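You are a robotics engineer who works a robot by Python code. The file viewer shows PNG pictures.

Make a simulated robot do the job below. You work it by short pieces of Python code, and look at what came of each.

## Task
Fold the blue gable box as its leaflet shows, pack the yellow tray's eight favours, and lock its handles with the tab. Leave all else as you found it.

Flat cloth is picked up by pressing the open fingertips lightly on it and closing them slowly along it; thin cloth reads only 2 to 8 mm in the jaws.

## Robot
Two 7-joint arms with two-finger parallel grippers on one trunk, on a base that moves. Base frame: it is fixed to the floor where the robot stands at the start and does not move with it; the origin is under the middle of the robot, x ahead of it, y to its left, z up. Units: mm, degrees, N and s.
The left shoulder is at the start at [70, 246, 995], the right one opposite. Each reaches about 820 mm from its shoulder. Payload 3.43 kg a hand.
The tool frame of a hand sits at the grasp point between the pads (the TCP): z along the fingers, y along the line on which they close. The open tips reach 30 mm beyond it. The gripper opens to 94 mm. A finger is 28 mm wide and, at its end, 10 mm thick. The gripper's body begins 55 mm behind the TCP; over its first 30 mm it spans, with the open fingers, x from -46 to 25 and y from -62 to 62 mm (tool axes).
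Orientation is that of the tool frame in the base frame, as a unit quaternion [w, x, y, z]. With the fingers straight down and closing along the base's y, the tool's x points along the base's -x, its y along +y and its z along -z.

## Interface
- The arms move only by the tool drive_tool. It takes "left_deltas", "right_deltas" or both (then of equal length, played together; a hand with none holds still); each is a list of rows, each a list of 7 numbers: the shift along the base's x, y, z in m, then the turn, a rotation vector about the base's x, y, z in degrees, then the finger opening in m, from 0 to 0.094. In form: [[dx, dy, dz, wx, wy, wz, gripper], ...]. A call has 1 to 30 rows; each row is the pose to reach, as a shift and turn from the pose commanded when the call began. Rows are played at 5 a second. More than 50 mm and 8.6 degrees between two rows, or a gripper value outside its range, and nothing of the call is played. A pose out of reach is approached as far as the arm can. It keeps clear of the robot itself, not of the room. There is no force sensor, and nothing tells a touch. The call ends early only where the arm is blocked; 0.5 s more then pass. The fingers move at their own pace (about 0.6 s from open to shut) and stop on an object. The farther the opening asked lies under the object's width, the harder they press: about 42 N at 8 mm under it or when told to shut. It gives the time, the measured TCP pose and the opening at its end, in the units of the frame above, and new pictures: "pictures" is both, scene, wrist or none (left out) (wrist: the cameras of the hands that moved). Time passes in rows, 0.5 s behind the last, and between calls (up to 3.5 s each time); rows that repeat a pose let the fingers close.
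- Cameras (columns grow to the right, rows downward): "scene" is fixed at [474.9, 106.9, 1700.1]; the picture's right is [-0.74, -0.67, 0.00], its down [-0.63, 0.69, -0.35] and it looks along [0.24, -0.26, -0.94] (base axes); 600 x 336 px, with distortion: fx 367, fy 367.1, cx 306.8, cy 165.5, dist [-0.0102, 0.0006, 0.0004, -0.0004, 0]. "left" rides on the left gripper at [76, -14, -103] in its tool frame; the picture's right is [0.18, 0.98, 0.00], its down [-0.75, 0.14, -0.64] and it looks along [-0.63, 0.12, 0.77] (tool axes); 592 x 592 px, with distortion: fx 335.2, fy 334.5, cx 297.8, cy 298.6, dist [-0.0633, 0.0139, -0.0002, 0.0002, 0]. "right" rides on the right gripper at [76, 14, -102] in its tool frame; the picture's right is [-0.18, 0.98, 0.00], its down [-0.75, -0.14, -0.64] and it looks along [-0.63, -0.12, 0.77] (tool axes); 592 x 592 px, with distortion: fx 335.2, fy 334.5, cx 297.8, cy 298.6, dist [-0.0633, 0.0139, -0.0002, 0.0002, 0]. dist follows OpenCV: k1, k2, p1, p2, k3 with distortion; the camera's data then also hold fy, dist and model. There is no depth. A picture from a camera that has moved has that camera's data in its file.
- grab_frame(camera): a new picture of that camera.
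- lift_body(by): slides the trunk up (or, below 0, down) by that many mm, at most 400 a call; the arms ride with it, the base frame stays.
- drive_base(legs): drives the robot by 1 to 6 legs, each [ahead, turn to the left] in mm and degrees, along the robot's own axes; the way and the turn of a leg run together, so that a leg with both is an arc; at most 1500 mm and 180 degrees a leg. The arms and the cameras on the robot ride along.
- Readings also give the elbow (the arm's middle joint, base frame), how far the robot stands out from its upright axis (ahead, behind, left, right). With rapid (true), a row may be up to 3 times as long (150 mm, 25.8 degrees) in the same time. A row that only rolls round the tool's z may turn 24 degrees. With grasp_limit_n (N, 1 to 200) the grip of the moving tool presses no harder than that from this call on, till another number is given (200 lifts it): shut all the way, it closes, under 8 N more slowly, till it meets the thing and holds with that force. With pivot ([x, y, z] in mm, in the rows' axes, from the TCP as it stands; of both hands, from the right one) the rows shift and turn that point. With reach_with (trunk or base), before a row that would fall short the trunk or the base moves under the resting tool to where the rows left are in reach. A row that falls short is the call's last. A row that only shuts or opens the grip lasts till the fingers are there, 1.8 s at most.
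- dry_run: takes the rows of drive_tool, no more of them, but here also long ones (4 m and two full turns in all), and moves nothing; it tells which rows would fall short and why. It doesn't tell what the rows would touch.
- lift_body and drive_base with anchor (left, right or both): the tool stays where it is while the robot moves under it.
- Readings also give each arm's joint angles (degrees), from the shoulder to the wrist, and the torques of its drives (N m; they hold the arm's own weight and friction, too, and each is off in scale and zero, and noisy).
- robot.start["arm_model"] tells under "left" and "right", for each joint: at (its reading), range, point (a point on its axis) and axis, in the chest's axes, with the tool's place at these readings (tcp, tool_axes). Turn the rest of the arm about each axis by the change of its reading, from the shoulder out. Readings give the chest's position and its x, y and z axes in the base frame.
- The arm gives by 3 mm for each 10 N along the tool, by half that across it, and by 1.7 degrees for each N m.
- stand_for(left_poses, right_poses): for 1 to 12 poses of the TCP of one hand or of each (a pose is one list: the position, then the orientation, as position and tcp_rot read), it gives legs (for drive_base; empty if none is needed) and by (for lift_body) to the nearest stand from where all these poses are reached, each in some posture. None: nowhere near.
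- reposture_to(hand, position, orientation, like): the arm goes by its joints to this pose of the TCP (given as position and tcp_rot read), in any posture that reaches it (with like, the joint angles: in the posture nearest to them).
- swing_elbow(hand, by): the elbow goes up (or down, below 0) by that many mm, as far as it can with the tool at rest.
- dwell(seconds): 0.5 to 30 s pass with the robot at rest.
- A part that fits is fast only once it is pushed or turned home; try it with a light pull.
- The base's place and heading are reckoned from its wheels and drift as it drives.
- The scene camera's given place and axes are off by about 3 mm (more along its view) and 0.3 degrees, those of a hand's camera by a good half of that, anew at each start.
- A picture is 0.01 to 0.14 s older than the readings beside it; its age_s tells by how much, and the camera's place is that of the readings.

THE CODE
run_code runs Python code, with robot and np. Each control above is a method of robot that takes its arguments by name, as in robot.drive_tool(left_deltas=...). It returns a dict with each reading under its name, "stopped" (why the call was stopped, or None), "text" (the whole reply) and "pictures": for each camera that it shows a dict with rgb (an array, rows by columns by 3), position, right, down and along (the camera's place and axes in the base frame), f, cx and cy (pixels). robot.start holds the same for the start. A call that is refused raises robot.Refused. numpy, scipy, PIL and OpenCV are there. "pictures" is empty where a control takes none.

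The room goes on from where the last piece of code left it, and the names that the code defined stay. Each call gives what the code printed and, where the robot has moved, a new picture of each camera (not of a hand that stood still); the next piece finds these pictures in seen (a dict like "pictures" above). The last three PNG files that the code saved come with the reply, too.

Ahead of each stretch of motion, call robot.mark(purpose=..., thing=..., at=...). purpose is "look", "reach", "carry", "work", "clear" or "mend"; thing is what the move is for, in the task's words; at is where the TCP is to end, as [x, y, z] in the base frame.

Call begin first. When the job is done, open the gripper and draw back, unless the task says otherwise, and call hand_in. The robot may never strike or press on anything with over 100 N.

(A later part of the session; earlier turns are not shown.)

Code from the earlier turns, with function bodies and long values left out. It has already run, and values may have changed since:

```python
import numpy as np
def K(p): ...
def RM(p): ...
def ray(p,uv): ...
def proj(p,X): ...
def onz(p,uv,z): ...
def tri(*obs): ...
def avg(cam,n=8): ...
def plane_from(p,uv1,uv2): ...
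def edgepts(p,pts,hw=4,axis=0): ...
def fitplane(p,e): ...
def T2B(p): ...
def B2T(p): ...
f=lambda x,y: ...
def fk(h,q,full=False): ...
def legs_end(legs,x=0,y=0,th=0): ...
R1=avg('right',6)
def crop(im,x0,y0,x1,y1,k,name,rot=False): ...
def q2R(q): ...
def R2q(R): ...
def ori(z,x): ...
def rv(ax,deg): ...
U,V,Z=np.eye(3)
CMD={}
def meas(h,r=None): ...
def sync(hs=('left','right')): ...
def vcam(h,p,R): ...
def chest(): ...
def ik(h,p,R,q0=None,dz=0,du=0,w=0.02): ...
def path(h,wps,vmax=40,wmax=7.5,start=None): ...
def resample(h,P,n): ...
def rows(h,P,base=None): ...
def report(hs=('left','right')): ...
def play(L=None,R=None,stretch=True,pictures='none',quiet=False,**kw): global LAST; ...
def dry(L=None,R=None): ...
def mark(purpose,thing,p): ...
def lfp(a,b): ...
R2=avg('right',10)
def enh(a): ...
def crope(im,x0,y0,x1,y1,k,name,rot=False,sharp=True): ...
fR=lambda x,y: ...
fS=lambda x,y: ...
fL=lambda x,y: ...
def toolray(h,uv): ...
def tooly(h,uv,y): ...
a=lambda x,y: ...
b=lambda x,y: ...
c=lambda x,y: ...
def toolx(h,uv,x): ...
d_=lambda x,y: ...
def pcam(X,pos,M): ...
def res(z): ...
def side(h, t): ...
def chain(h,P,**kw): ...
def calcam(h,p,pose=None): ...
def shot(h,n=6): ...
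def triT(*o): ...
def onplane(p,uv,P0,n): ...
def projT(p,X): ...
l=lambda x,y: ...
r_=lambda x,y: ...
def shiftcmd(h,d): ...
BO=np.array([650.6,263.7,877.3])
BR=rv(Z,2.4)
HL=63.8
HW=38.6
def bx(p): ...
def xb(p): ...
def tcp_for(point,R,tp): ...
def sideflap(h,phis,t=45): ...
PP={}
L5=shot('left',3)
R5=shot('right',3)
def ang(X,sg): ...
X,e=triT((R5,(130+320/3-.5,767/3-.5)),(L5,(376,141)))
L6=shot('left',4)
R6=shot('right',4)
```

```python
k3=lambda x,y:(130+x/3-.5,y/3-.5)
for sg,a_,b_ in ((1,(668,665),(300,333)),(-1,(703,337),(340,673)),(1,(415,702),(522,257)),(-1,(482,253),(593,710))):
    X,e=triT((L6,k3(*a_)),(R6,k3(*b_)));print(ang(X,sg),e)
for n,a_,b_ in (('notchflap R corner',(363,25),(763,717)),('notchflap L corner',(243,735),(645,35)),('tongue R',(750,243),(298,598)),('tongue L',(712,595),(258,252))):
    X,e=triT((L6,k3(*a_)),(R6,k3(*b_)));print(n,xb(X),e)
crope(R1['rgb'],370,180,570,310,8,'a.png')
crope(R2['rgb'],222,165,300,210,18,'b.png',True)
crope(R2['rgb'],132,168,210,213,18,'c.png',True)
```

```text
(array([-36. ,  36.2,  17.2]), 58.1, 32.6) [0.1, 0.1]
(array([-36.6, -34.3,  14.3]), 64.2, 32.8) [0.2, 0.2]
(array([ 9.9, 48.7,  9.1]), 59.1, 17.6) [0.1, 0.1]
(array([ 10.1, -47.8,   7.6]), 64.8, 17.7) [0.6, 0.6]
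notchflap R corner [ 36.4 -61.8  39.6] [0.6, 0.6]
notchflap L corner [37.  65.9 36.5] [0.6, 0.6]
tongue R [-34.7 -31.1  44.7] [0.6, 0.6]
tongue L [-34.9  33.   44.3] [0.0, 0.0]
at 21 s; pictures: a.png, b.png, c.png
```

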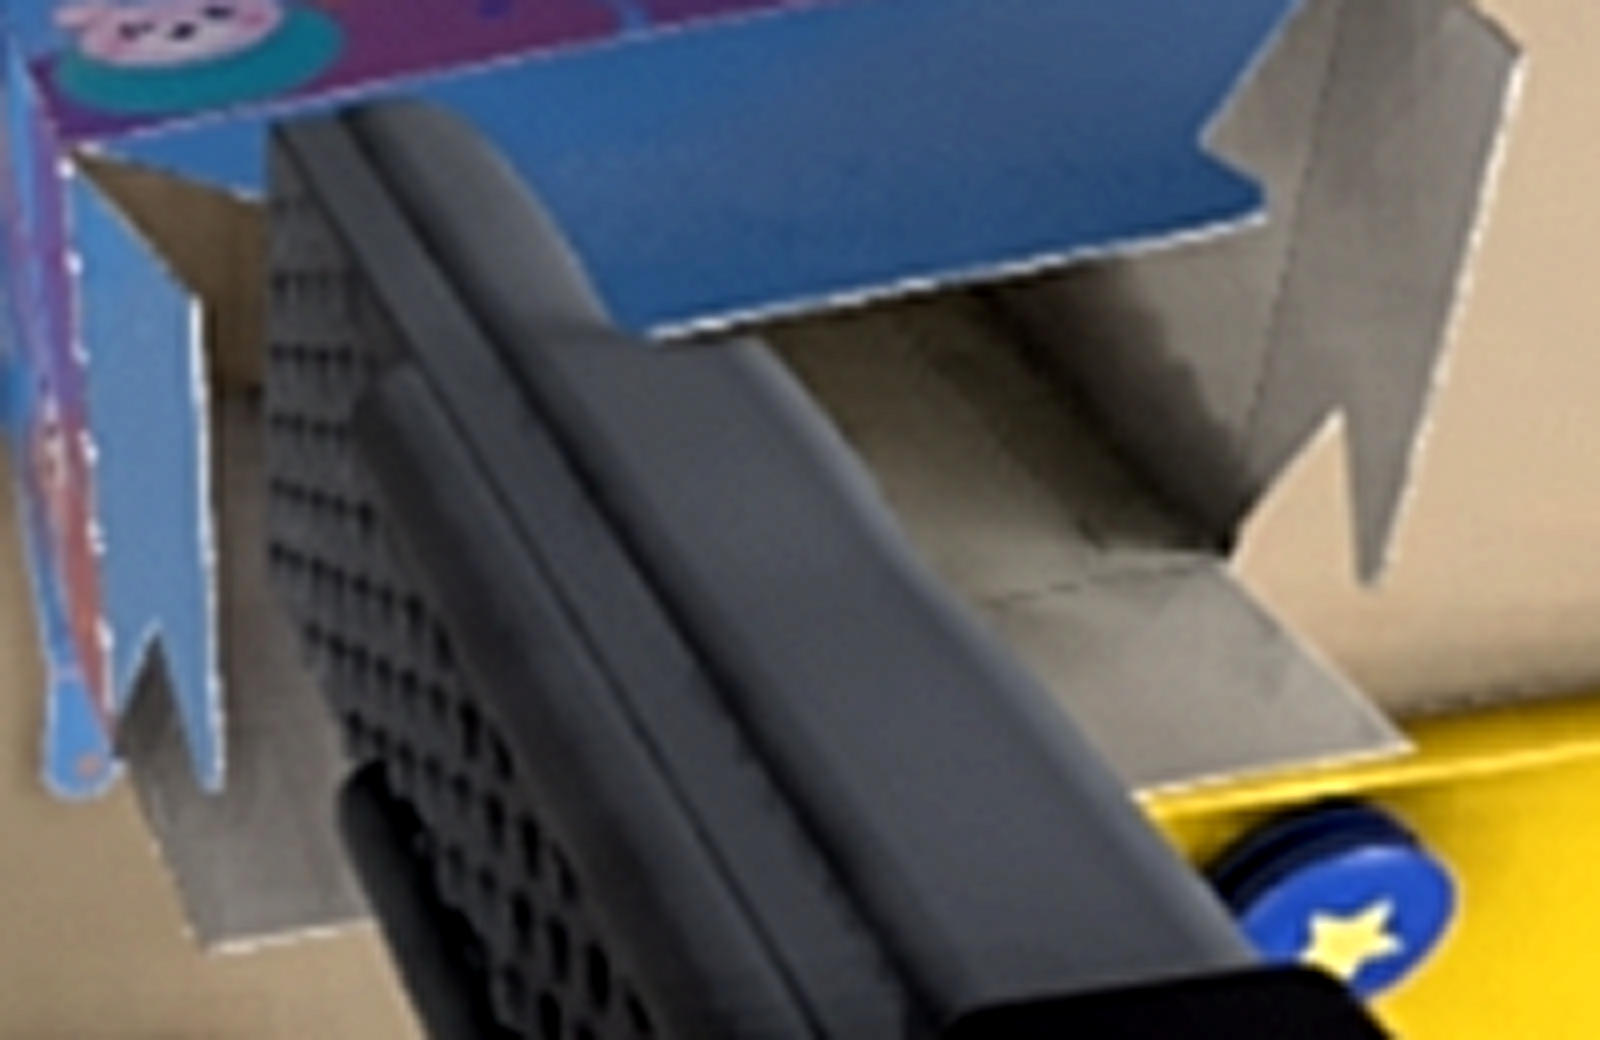

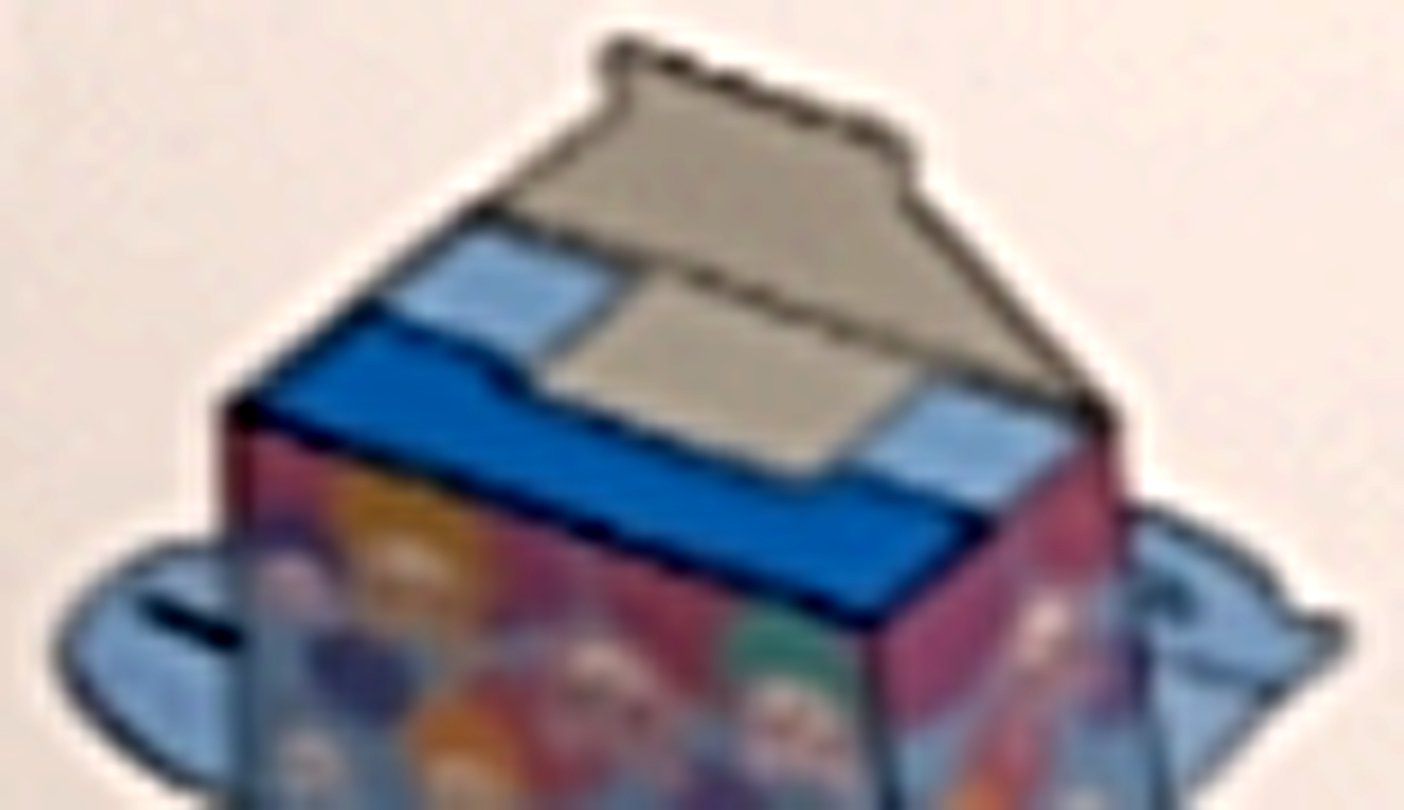

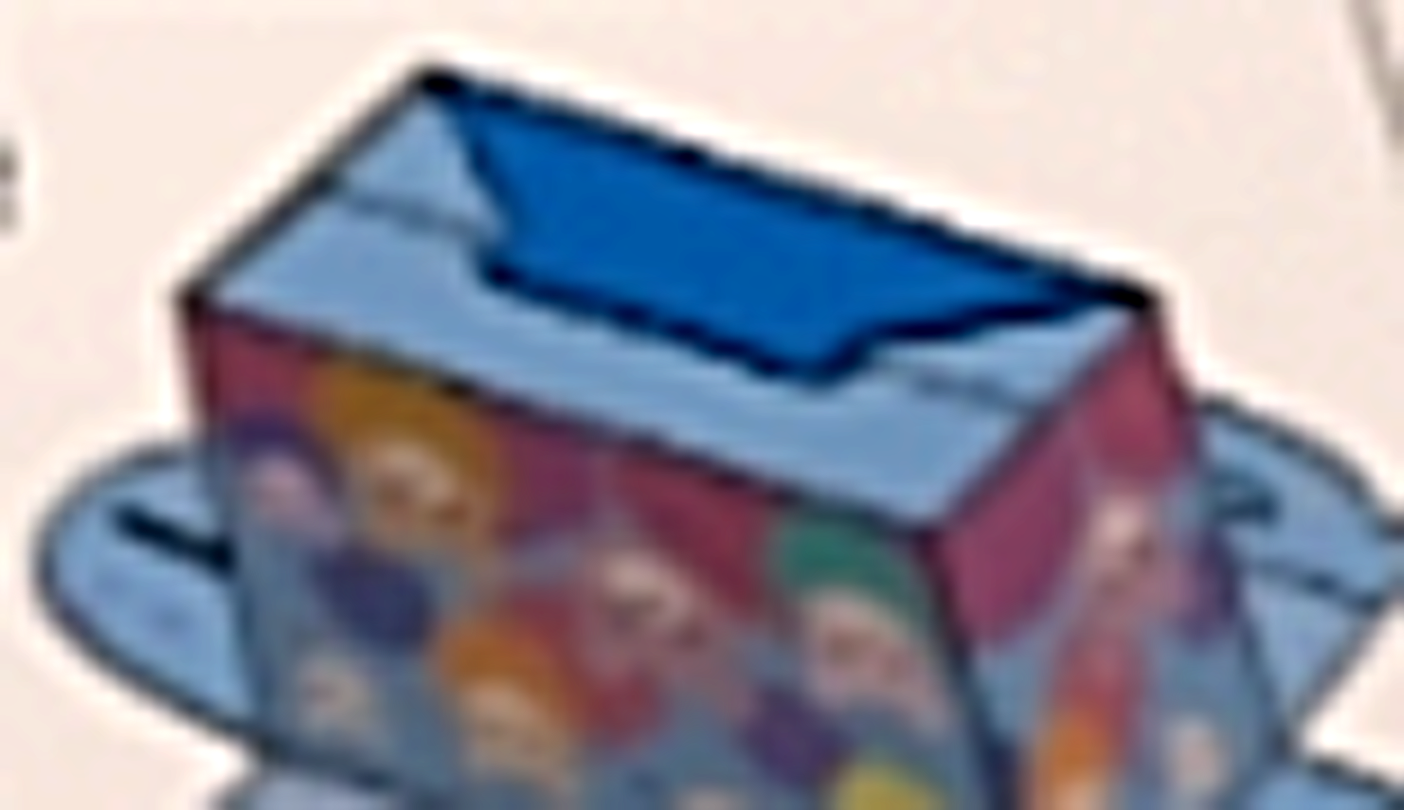

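```python
PROF=np.array([[0,30],[6,30],[8.5,28.7],[10,25.5]])
def twof(Pb,g,psi,t=15,a0=-4,zlow=None):
    """right hand straddling the long flaps: Pb = inner tip corner of the back finger (b,z) in the box frame"""
    Rl=rv(V,psi)*side('right',t)
    p=np.array([Pb[0],a0,Pb[1]])-Rl.apply([-13.5,g/2,30])
    if zlow is not None:
        low=min((p+Rl.apply([-13.5,g/2+y,z]))[2] for y,z in PROF);p[2]+=zlow-low
    F=[p+Rl.apply([-13.5,-g/2-y,z]) for y,z in PROF]
    tang=max(np.degrees(np.arctan2(f[0]+HW,f[2])) for f in F if f[0]+HW>-60)
    return (bx(p),BR*Rl,g),F[0][[0,2]],tang
RL=BR*side('left',70);pg=bx([0,HL+3,-33])
PL=path('left',[(bx([0,102,52]),BR*side('left',52),94,12),(bx([0,97,0]),BR*side('left',65),94,18),(bx([0,82,-26]),RL,94,14),(pg,RL,94,9)])
w0=twof((47,62),94,6)[0]
PR=path('right',[(bx([0,-40,98]),BR*rv(V,3)*side('right',30),94,16),w0+(14,)])
print(len(PL),len(PR),xb(w0[0]));dry(L=PL,R=PR)
print(chain('left',PL),chain('right',PR))
```

```text
11 7 [ 3.7  1.3 99.2]
left 11 every row is in reach
right 7 every row is in reach
(array([ 98.6,  34.6,  26.7, 102.8,  66.4, -47.6,  28.1]), 0.0004072337378182832) (array([127.5,  12.3,  46.3, 105.1, -24.9, -51.1, 156.8]), 0.0024515247704644263)
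at 21 s; pictures: scene
```

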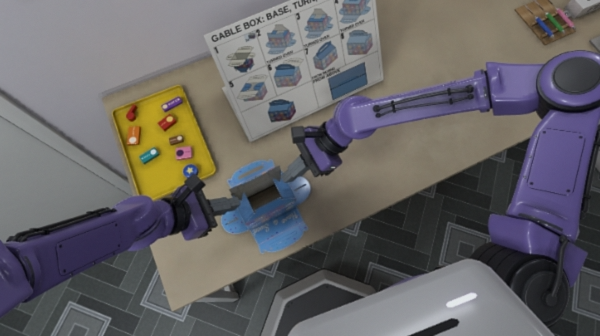

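```python
mark('reach','blue gable box',pg)
play(L=PL,R=PR,stretch=False)
L7=shot('left',3)
for n,X in (('FL',[-HW,HL,0]),('BL',[HW,HL,0]),('FR',[-HW,-HL,0]),('BR',[HW,-HL,0])): print(n,projT(L7,bx(X)))
```

```text
t 24.8 chest z 1185.4
left at [648.  329.2 844.5] err [ 0.2 -1.2  0.2] rot err [ 0.2  0.1 -0. ] w 94.2 q [98.9, 34.5, 26.6, 102.8, 66.1, -47.5, 28.5]
right at [654.6 264.8 975.9] err [ 0.4 -0.3 -0.6] rot err [-0.2 -0.1 -0.1] w 94.2 q [128.9, 11.1, 45.1, 105.3, -22.8, -50.0, 155.1]
FL [[437.2 240.3]]
BL [[184.3 197.5]]
FR [[396.3  50.6]]
BR [[247.1  15.7]]
at 25 s; pictures: scene, right, left
```

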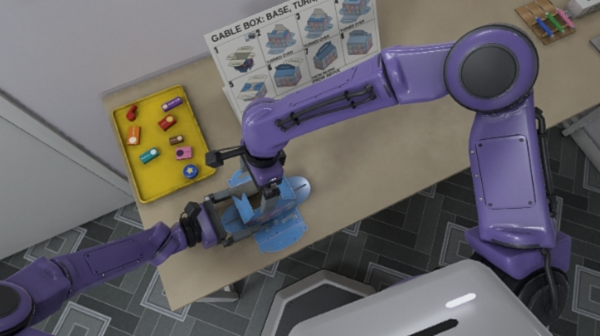

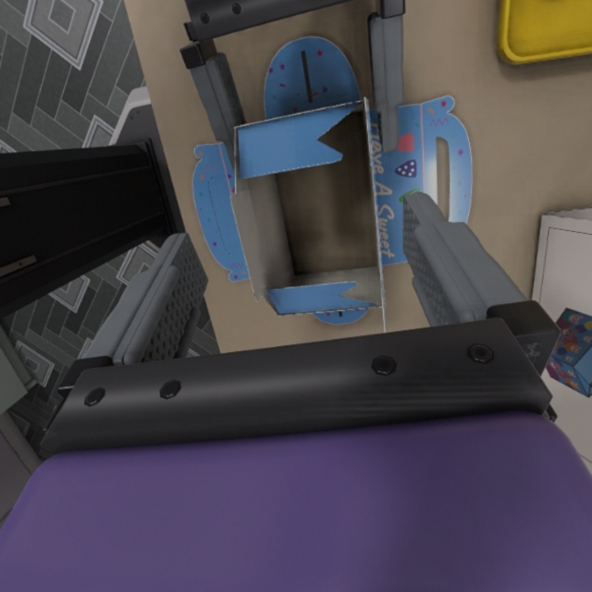

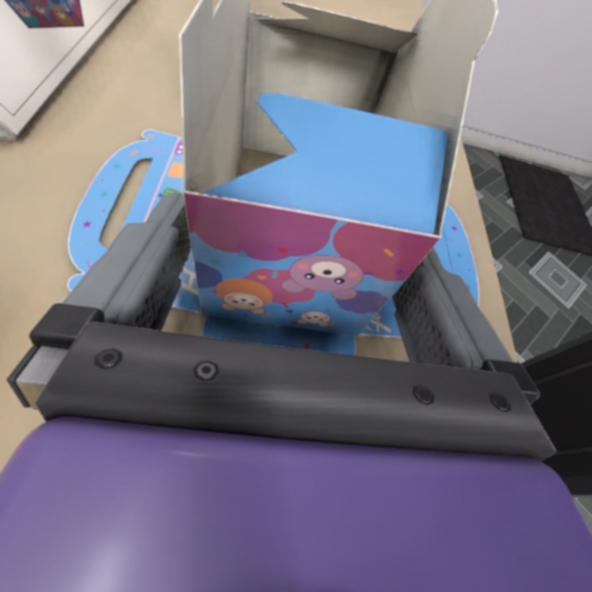

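```python
play(L=[(pg,RL,74)],grasp_limit_n=6)
W1=[]
for (Pb,g,psi,zl) in [((45,44),92,7,None),((42,27),88,8,None)]+[((HW-24*np.sin(np.radians(f)),24*np.cos(np.radians(f))),g,psi,zl) for f,g,psi,zl in ((8,82,9,None),(22,76,10,None),(36,70,10,None),(50,66,11,None),(63,62,11,None),(75,60,12,5.5),(83,60,12,2.7),(88,60,12,0.7))]:
    w,F,ta=twof(Pb,g,psi,zlow=zl);W1.append(w);print(np.round(Pb,1),F,round(ta))
W2=[]
for g,psi in ((55,14),(49,15),(43,15),(37,14),(31,12),(26,8),(22,3),(22,-2)):
    w,F,ta=twof((15.5,0),g,psi,zlow=0.5);W2.append(w);print(g,F,round(ta))
P1=path('right',W1);dry(R=path('right',W1+W2));print(chain('right',path('right',W1+W2)))
```

```text
t 26.0 chest z 1185.4
left at [648.1 329.5 844. ] err [ 0.3 -1.  -0.3] rot err [ 0.1 -0.1 -0.1] w 82.8 q [98.6, 34.7, 26.8, 102.7, 66.2, -47.6, 28.1]
[45 44] [-46.3  55.2] -8
[42 27] [-45.1  39.2] -9
[35.3 23.8] [-45.7  36.6] -11
[29.6 22.3] [-45.2  35.4] -11
[24.5 19.4] [-44.4  31.6] -10
[20.2 15.4] [-44.6  28. ] -12
[17.2 10.9] [-43.6  22.7] -13
[15.4  6.2] [-43.3  19.2] -14
[14.8  2.9] [-43.9  16.4] -18
[14.6  0.8] [-44.1  14.4] -21
55 [-37.9  15.3] 3
49 [-31.8  14.7] 25
43 [-26.   13.2] 44
37 [-20.4  10.9] 59
31 [-14.8   8.2] 71
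26 [-10.2   5. ] 80
22 [-6.5  2. ] 86
22 [-6.5 -0.3] 91
right 18 every row is in reach
(array([127.2,   2.9,  37.1, 108.6, -36.2, -28.6, 155.1]), 0.00447543606311549)
at 26 s; pictures: scene, left
```

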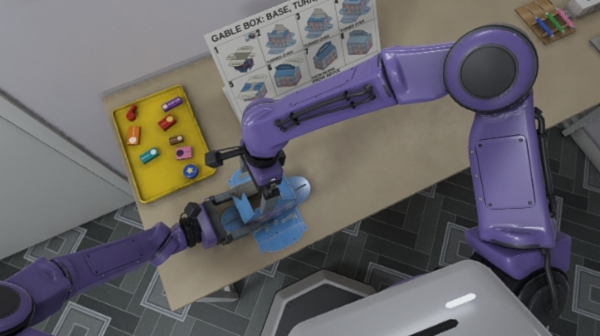

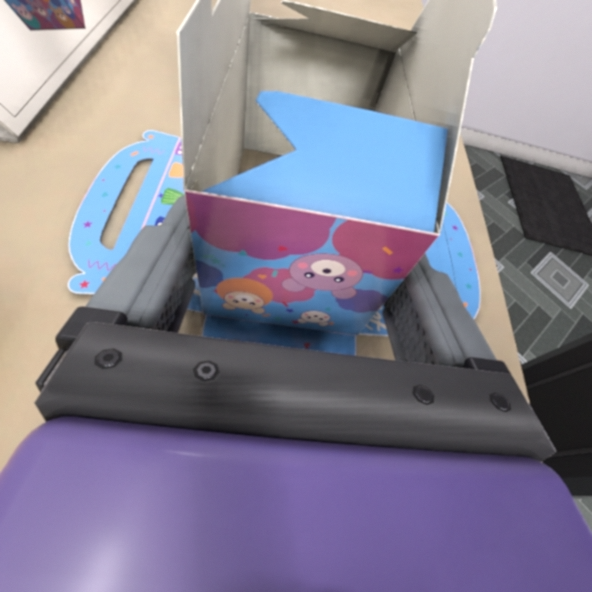

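```python
rr=robot.grab_frame(camera='left');print({k:v for k,v in rr.items() if k!='pictures'})
L8=shot('left',4);R8=shot('right',8)
crope(R8['rgb'],170,0,430,200,5.5,'a.png');crope(L8['rgb'],100,150,520,380,3.5,'b.png')
pL,RLm=meas('left')
for w in (82.8,78):
    print(w,[projT(R8,pL+RLm.apply([13.5,sy*w/2,30]))[0] for sy in (1,-1)])
```

```text
{'stopped': None, 'text': 'taken', 'taken': ''}
82.8 [array([256.7, 175.6]), array([373.5, 155.5])]
78 [array([259.8, 175. ]), array([369.9, 156.1])]
at 26 s; pictures: a.png, b.png
```

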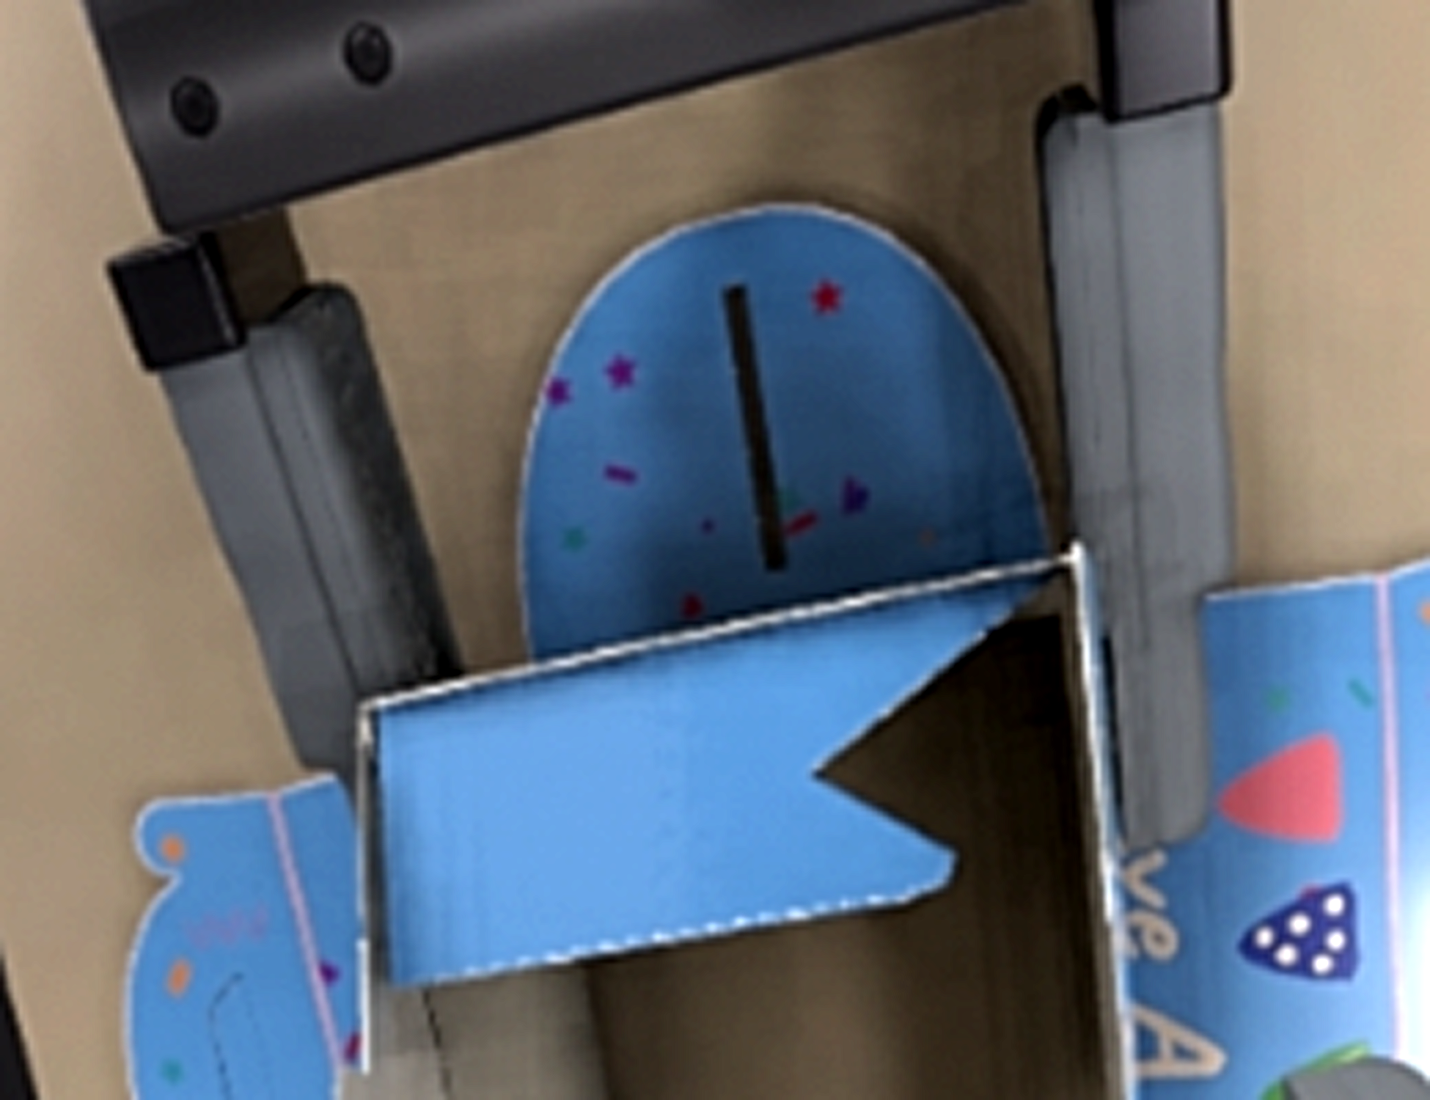

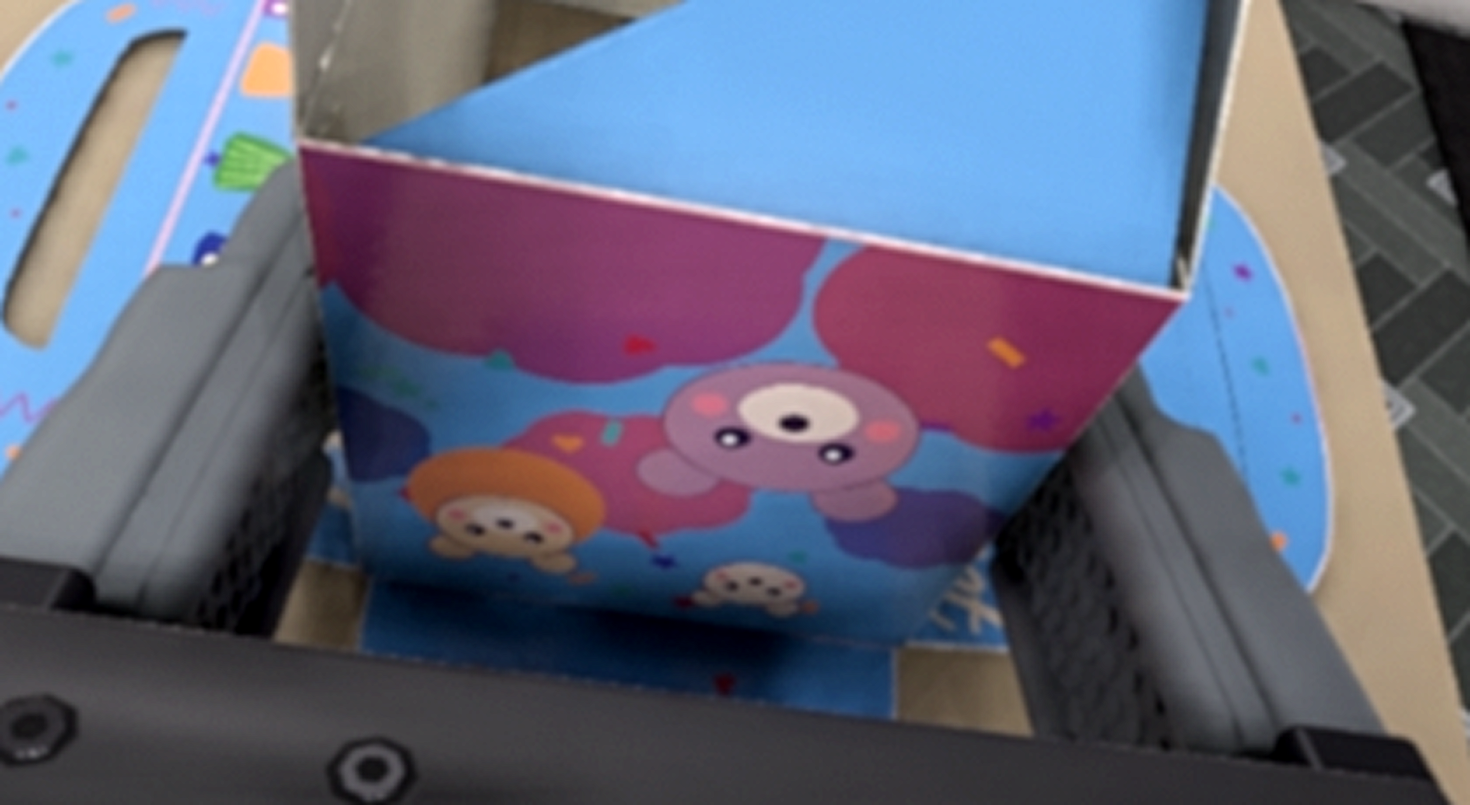

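```python
pg=bx([0,HL-10,-33])
mark('mend','blue gable box',pg)
play(L=[(CMD['left'][0],RL,88),(bx([0,HL-4,-33]),RL,88),(pg,RL,88),(pg,RL,77)],grasp_limit_n=7)
```

```text
t 27.8 chest z 1185.4
left at [650.3 318.3 844.5] err [1.9 0.8 0.2] rot err [ 0.1 -0.2 -0.2] w 83.3 q [97.8, 33.6, 28.3, 102.5, 66.9, -46.1, 27.3]
at 28 s; pictures: scene, left
```

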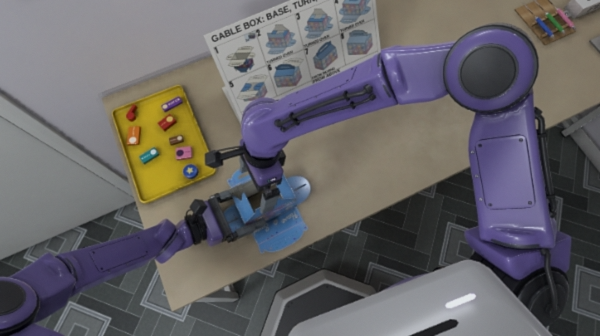

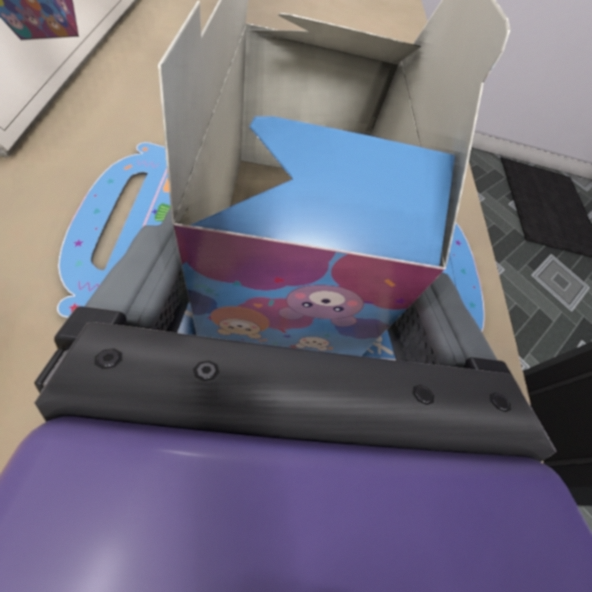

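```python
L9=shot('left',4);R9=shot('right',6)
for n,X in (('FL',[-HW,HL,0]),('BL',[HW,HL,0]),('FR',[-HW,-HL,0]),('BR',[HW,-HL,0])): print(n,projT(L9,bx(X)),projT(R9,bx(X)))
crope(L9['rgb'],140,0,530,290,3.6,'a.png');crope(R9['rgb'],200,70,420,340,5,'b.png')
```

```text
FL [[448.4 268.8]] [[236.  128.7]]
BL [[181.1 228.1]] [[365.5 101.9]]
FR [[400.8  61.3]] [[277.6 313.1]]
BR [[246.4  26.9]] [[382.7 304.2]]
at 28 s; pictures: a.png, b.png
```

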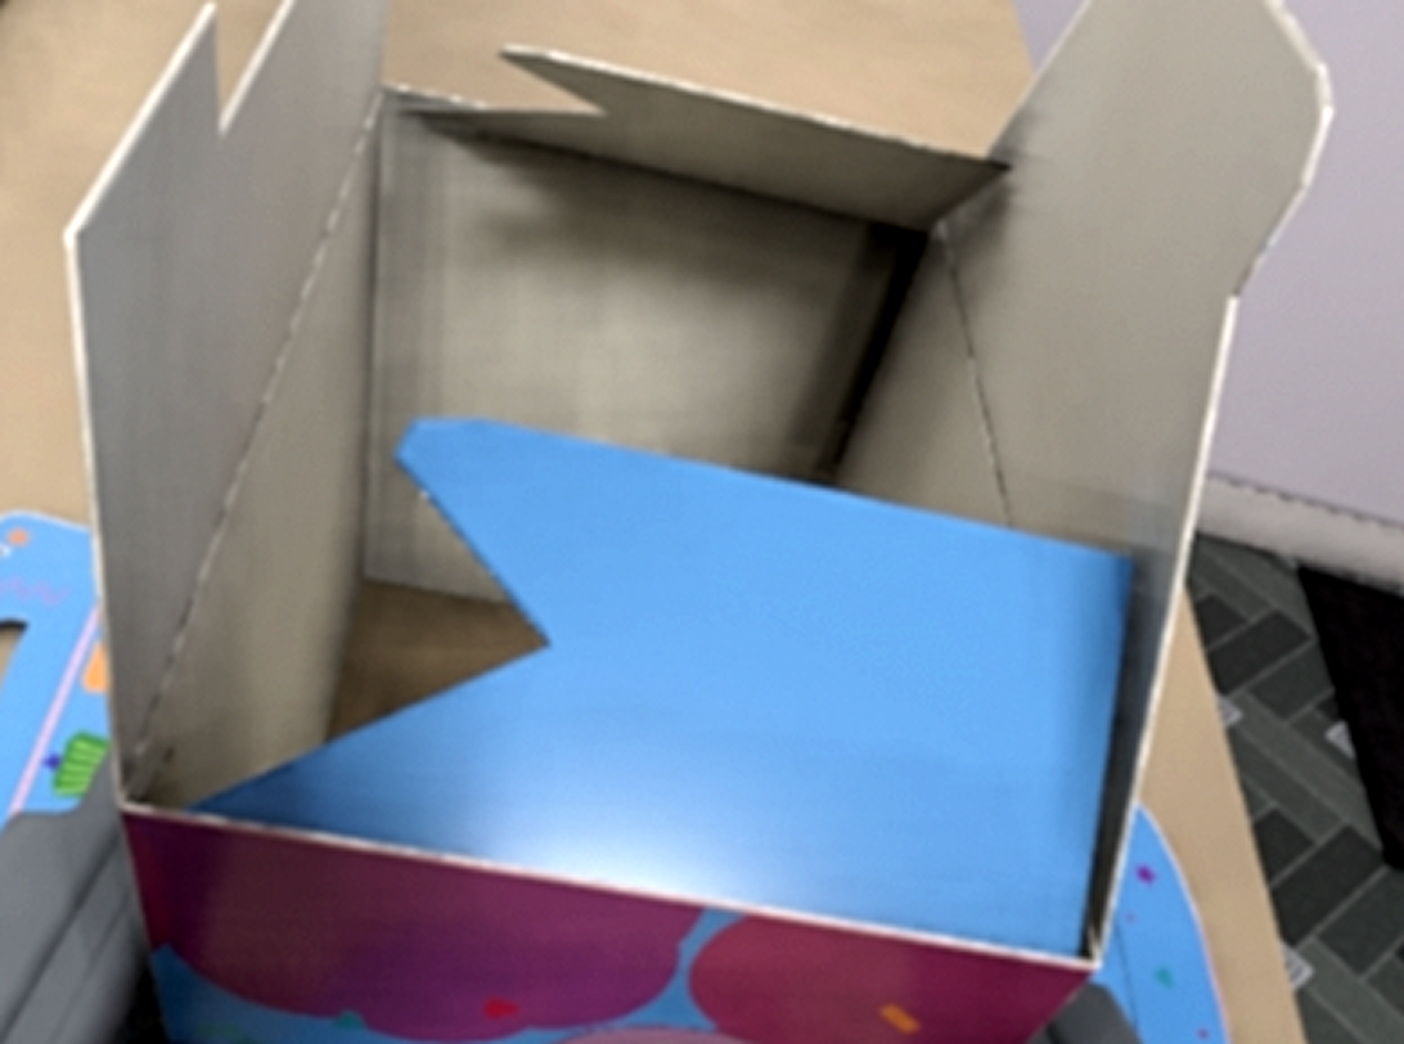

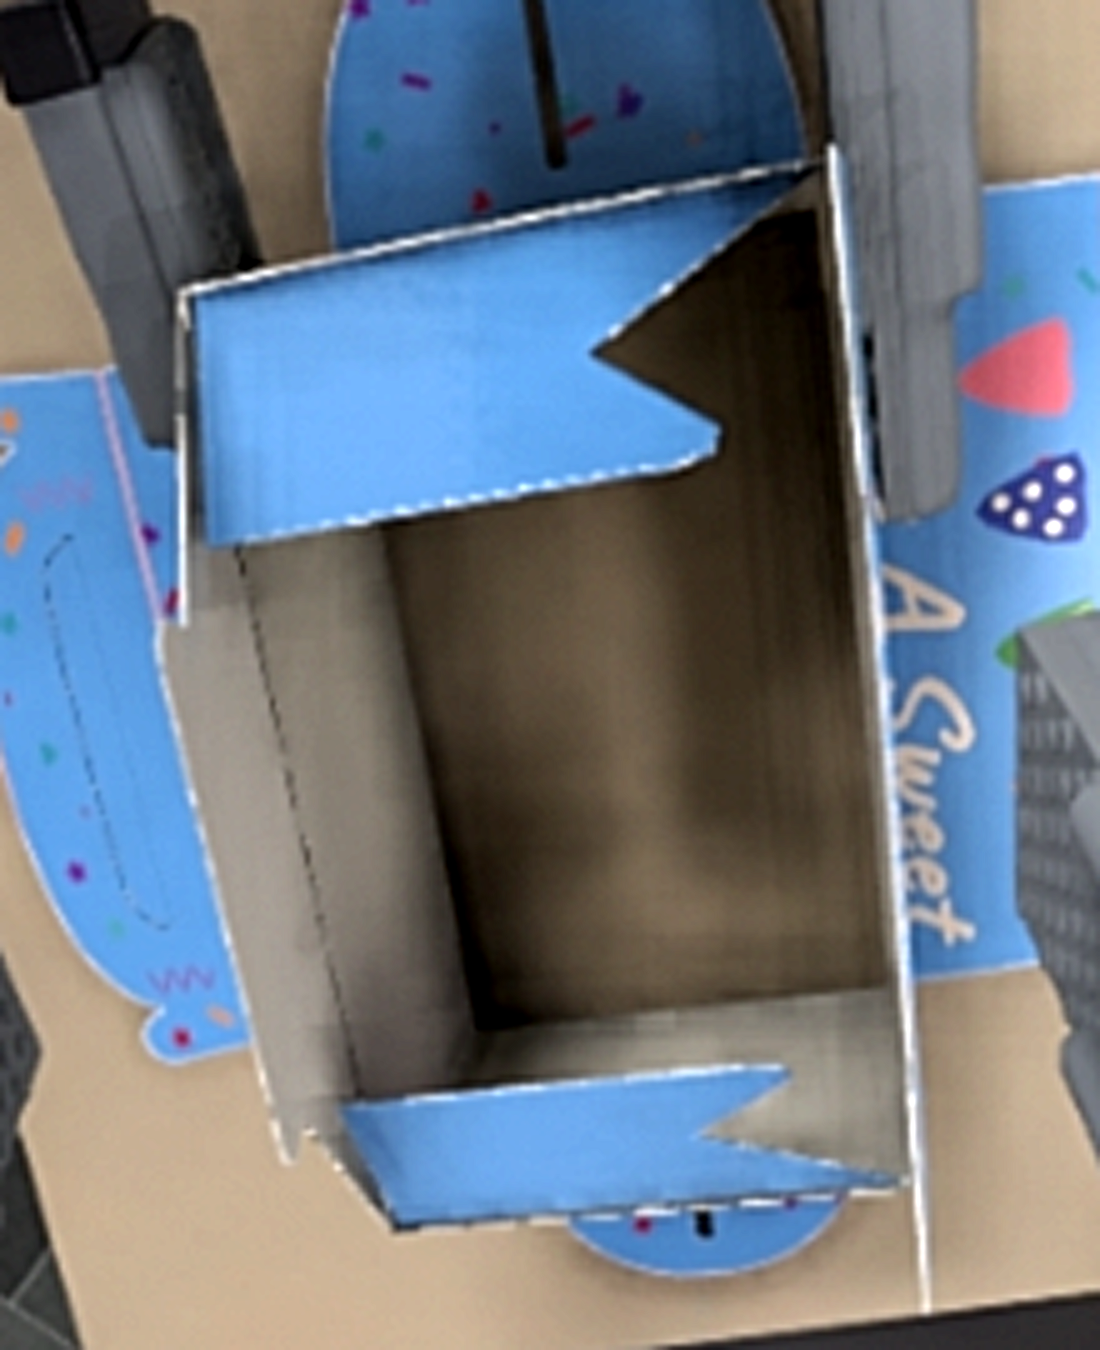

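```python
la=lambda x,y:(140+x/3.6-.5,y/3.6-.5);rb=lambda x,y:(200+x/5-.5,70+y/5-.5)
for n,a_,b_ in (('FL',(1100,965),(183,290)),('BL',(122,803),(832,162)),('FR',(940,225),(392,1228)),('BR',(385,90),(912,1185)),('earL',(72,238),(832,147)),('tneck',(1235,297),(185,622))):
    X,e=triT((L9,la(*a_)),(R9,rb(*b_)));print(n,xb(X),e)
for n,uv in (('ear',(72,238)),('notch top',(212,5)),('notch bot',(222,135))): print(n,xb(onplane(L9,la(*uv),bx([HW-.5,0,0]),BR.apply([1,0,0.04]))))
for n,uv in (('neck',(1235,297)),('flare',(1330,110)),('tip',(1322,68))): print(n,xb(onplane(L9,la(*uv),bx([-HW,0,0]),BR.apply([1,0,-0.085]))))
```

```text
FL [-37.7  64.1   0.6] [0.5, 0.5]
BL [39.5 63.8  2.1] [0.8, 0.8]
FR [-39.2 -66.2  -1.2] [0.1, 0.1]
BR [ 38.4 -65.2   0.5] [0.4, 0.4]
earL [37.7 62.1 40.4] [0.2, 0.2]
tneck [-34.4  29.6  36.2] [0.3, 0.3]
ear [36.4 66.2 42.6]
notch top [36.4 37.6 42.3]
notch bot [36.7 35.7 34.7]
neck [-35.6  26.7  35. ]
flare [-34.6  26.4  47. ]
tip [-34.5  22.4  48. ]
at 28 s; pictures: none, as the robot has not moved
```

```python
mark('work','notched flap of the base',P1[-1][0])
play(R=P1)
L10=shot('left',4);R10=shot('right',4)
crope(L10['rgb'],140,0,530,290,3.6,'a.png');crope(R10['rgb'],130,0,480,340,3.5,'b.png')
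```

```text
t 30.5 chest z 1185.7
right at [643.4 264.3 918.4] err [ 0.8 -0.3  1.2] rot err [0.1 0.  0.2] w 60.4 q [121.0, 7.7, 41.7, 101.4, -19.5, -47.8, 149.4]
at 31 s; pictures: scene, right, a.png, b.png
```

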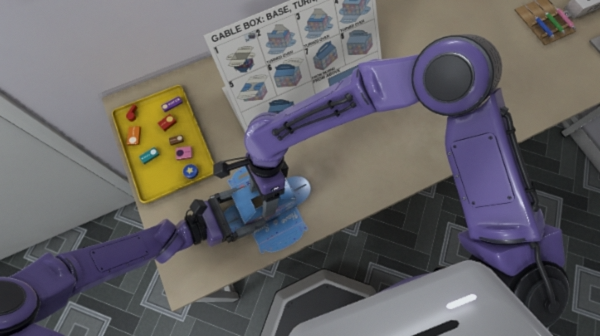

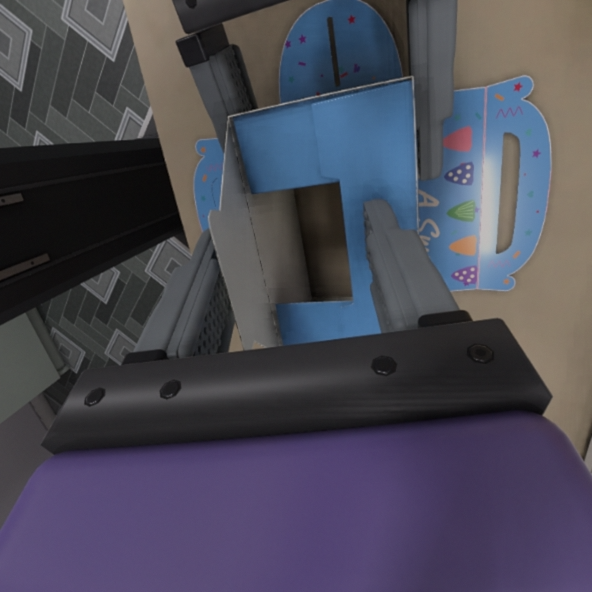

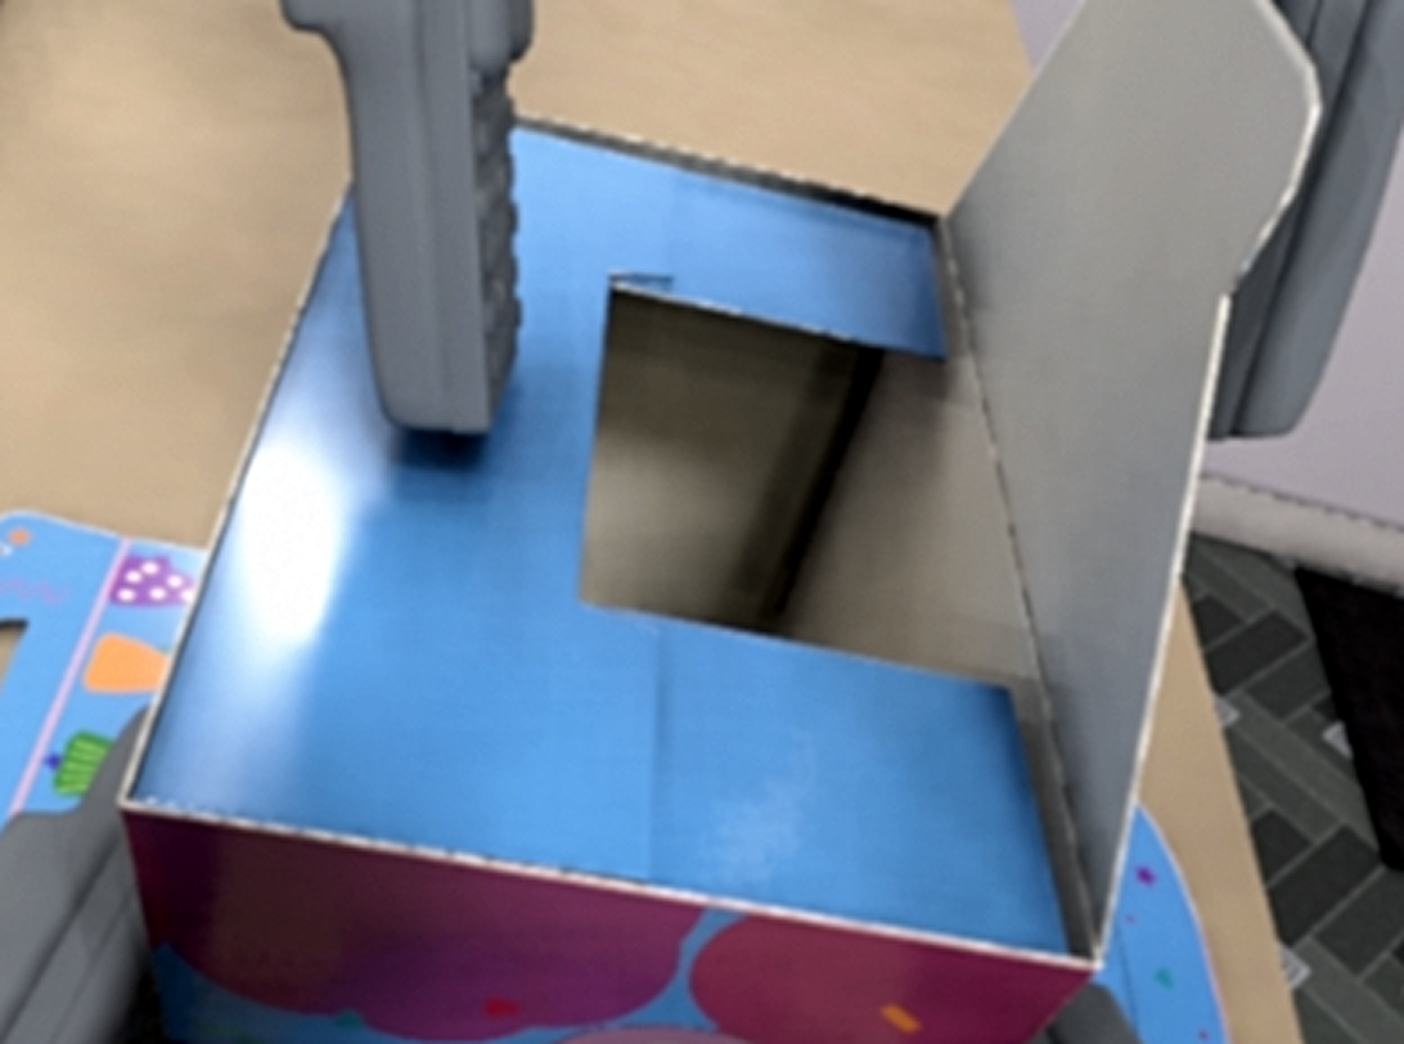

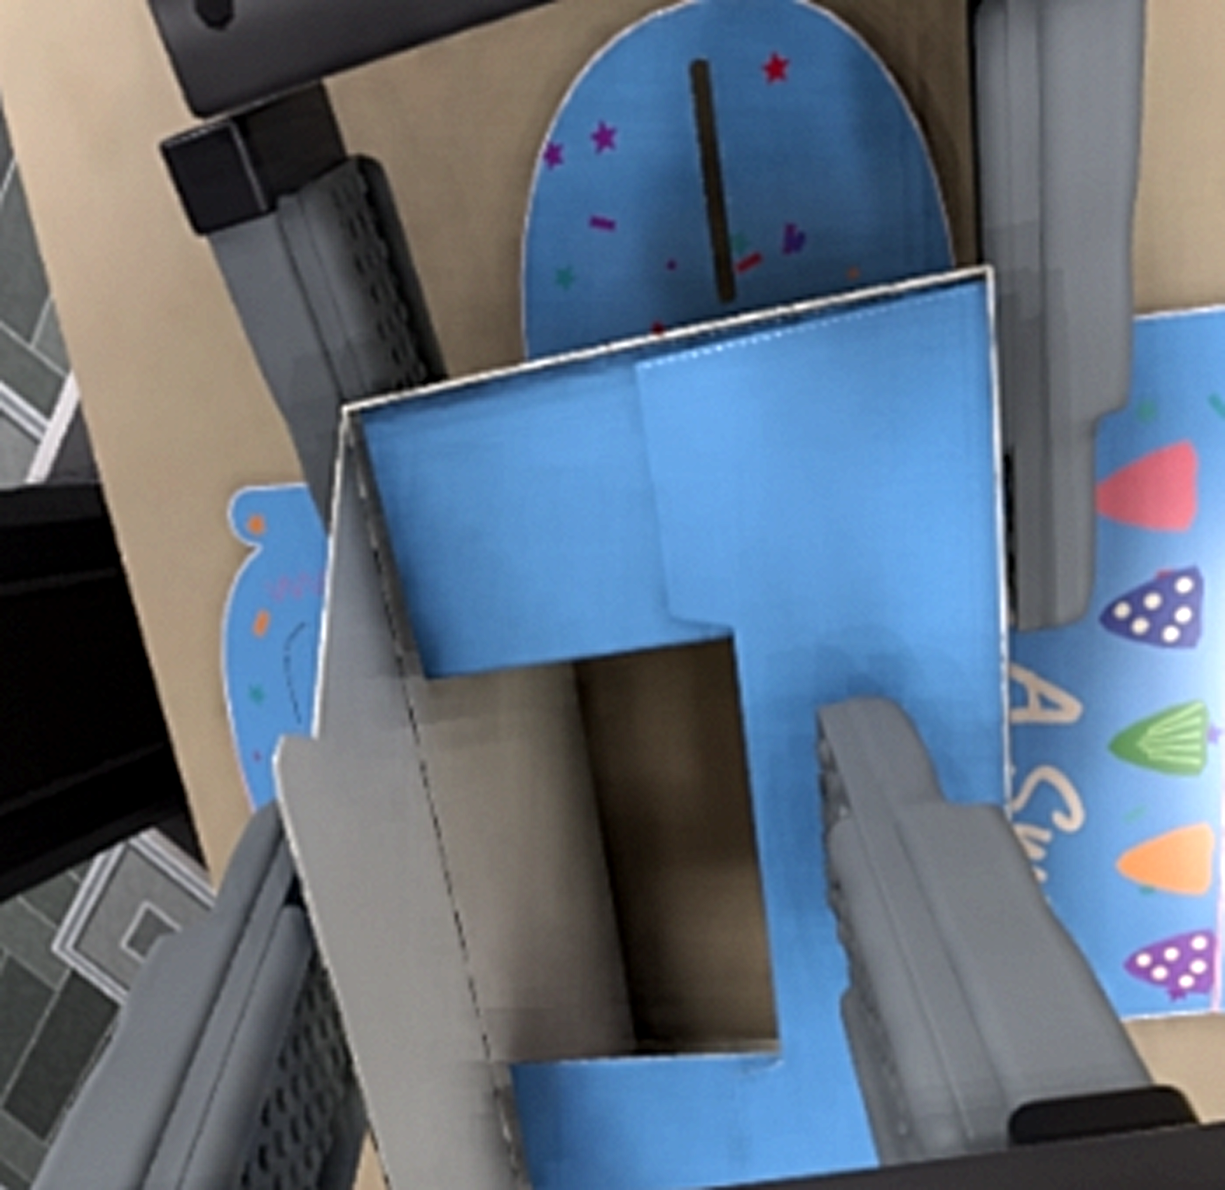

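```python
W2=[twof((16,0),g,psi,zlow=0.3)[0] for g,psi in ((55,14),(49,15),(43,15),(37,14),(31,12),(26,8),(22,3),(22,-2))]
P2=path('right',W2)
mark('work','tongue flap of the base',P2[-1][0])
play(R=P2)
L11=shot('left',4);R11=shot('right',4)
crope(L11['rgb'],140,0,530,290,3.6,'a.png');crope(R11['rgb'],130,0,480,340,3.5,'b.png')
```

```text
t 32.8 chest z 1185.7
right at [655.5 265.3 911.6] err [1.1 0.1 1.9] rot err [0.1 0.1 0.2] w 21.9 q [128.7, 1.2, 35.8, 108.5, -30.5, -27.5, 150.1]
at 34 s; pictures: scene, right, a.png, b.png
```

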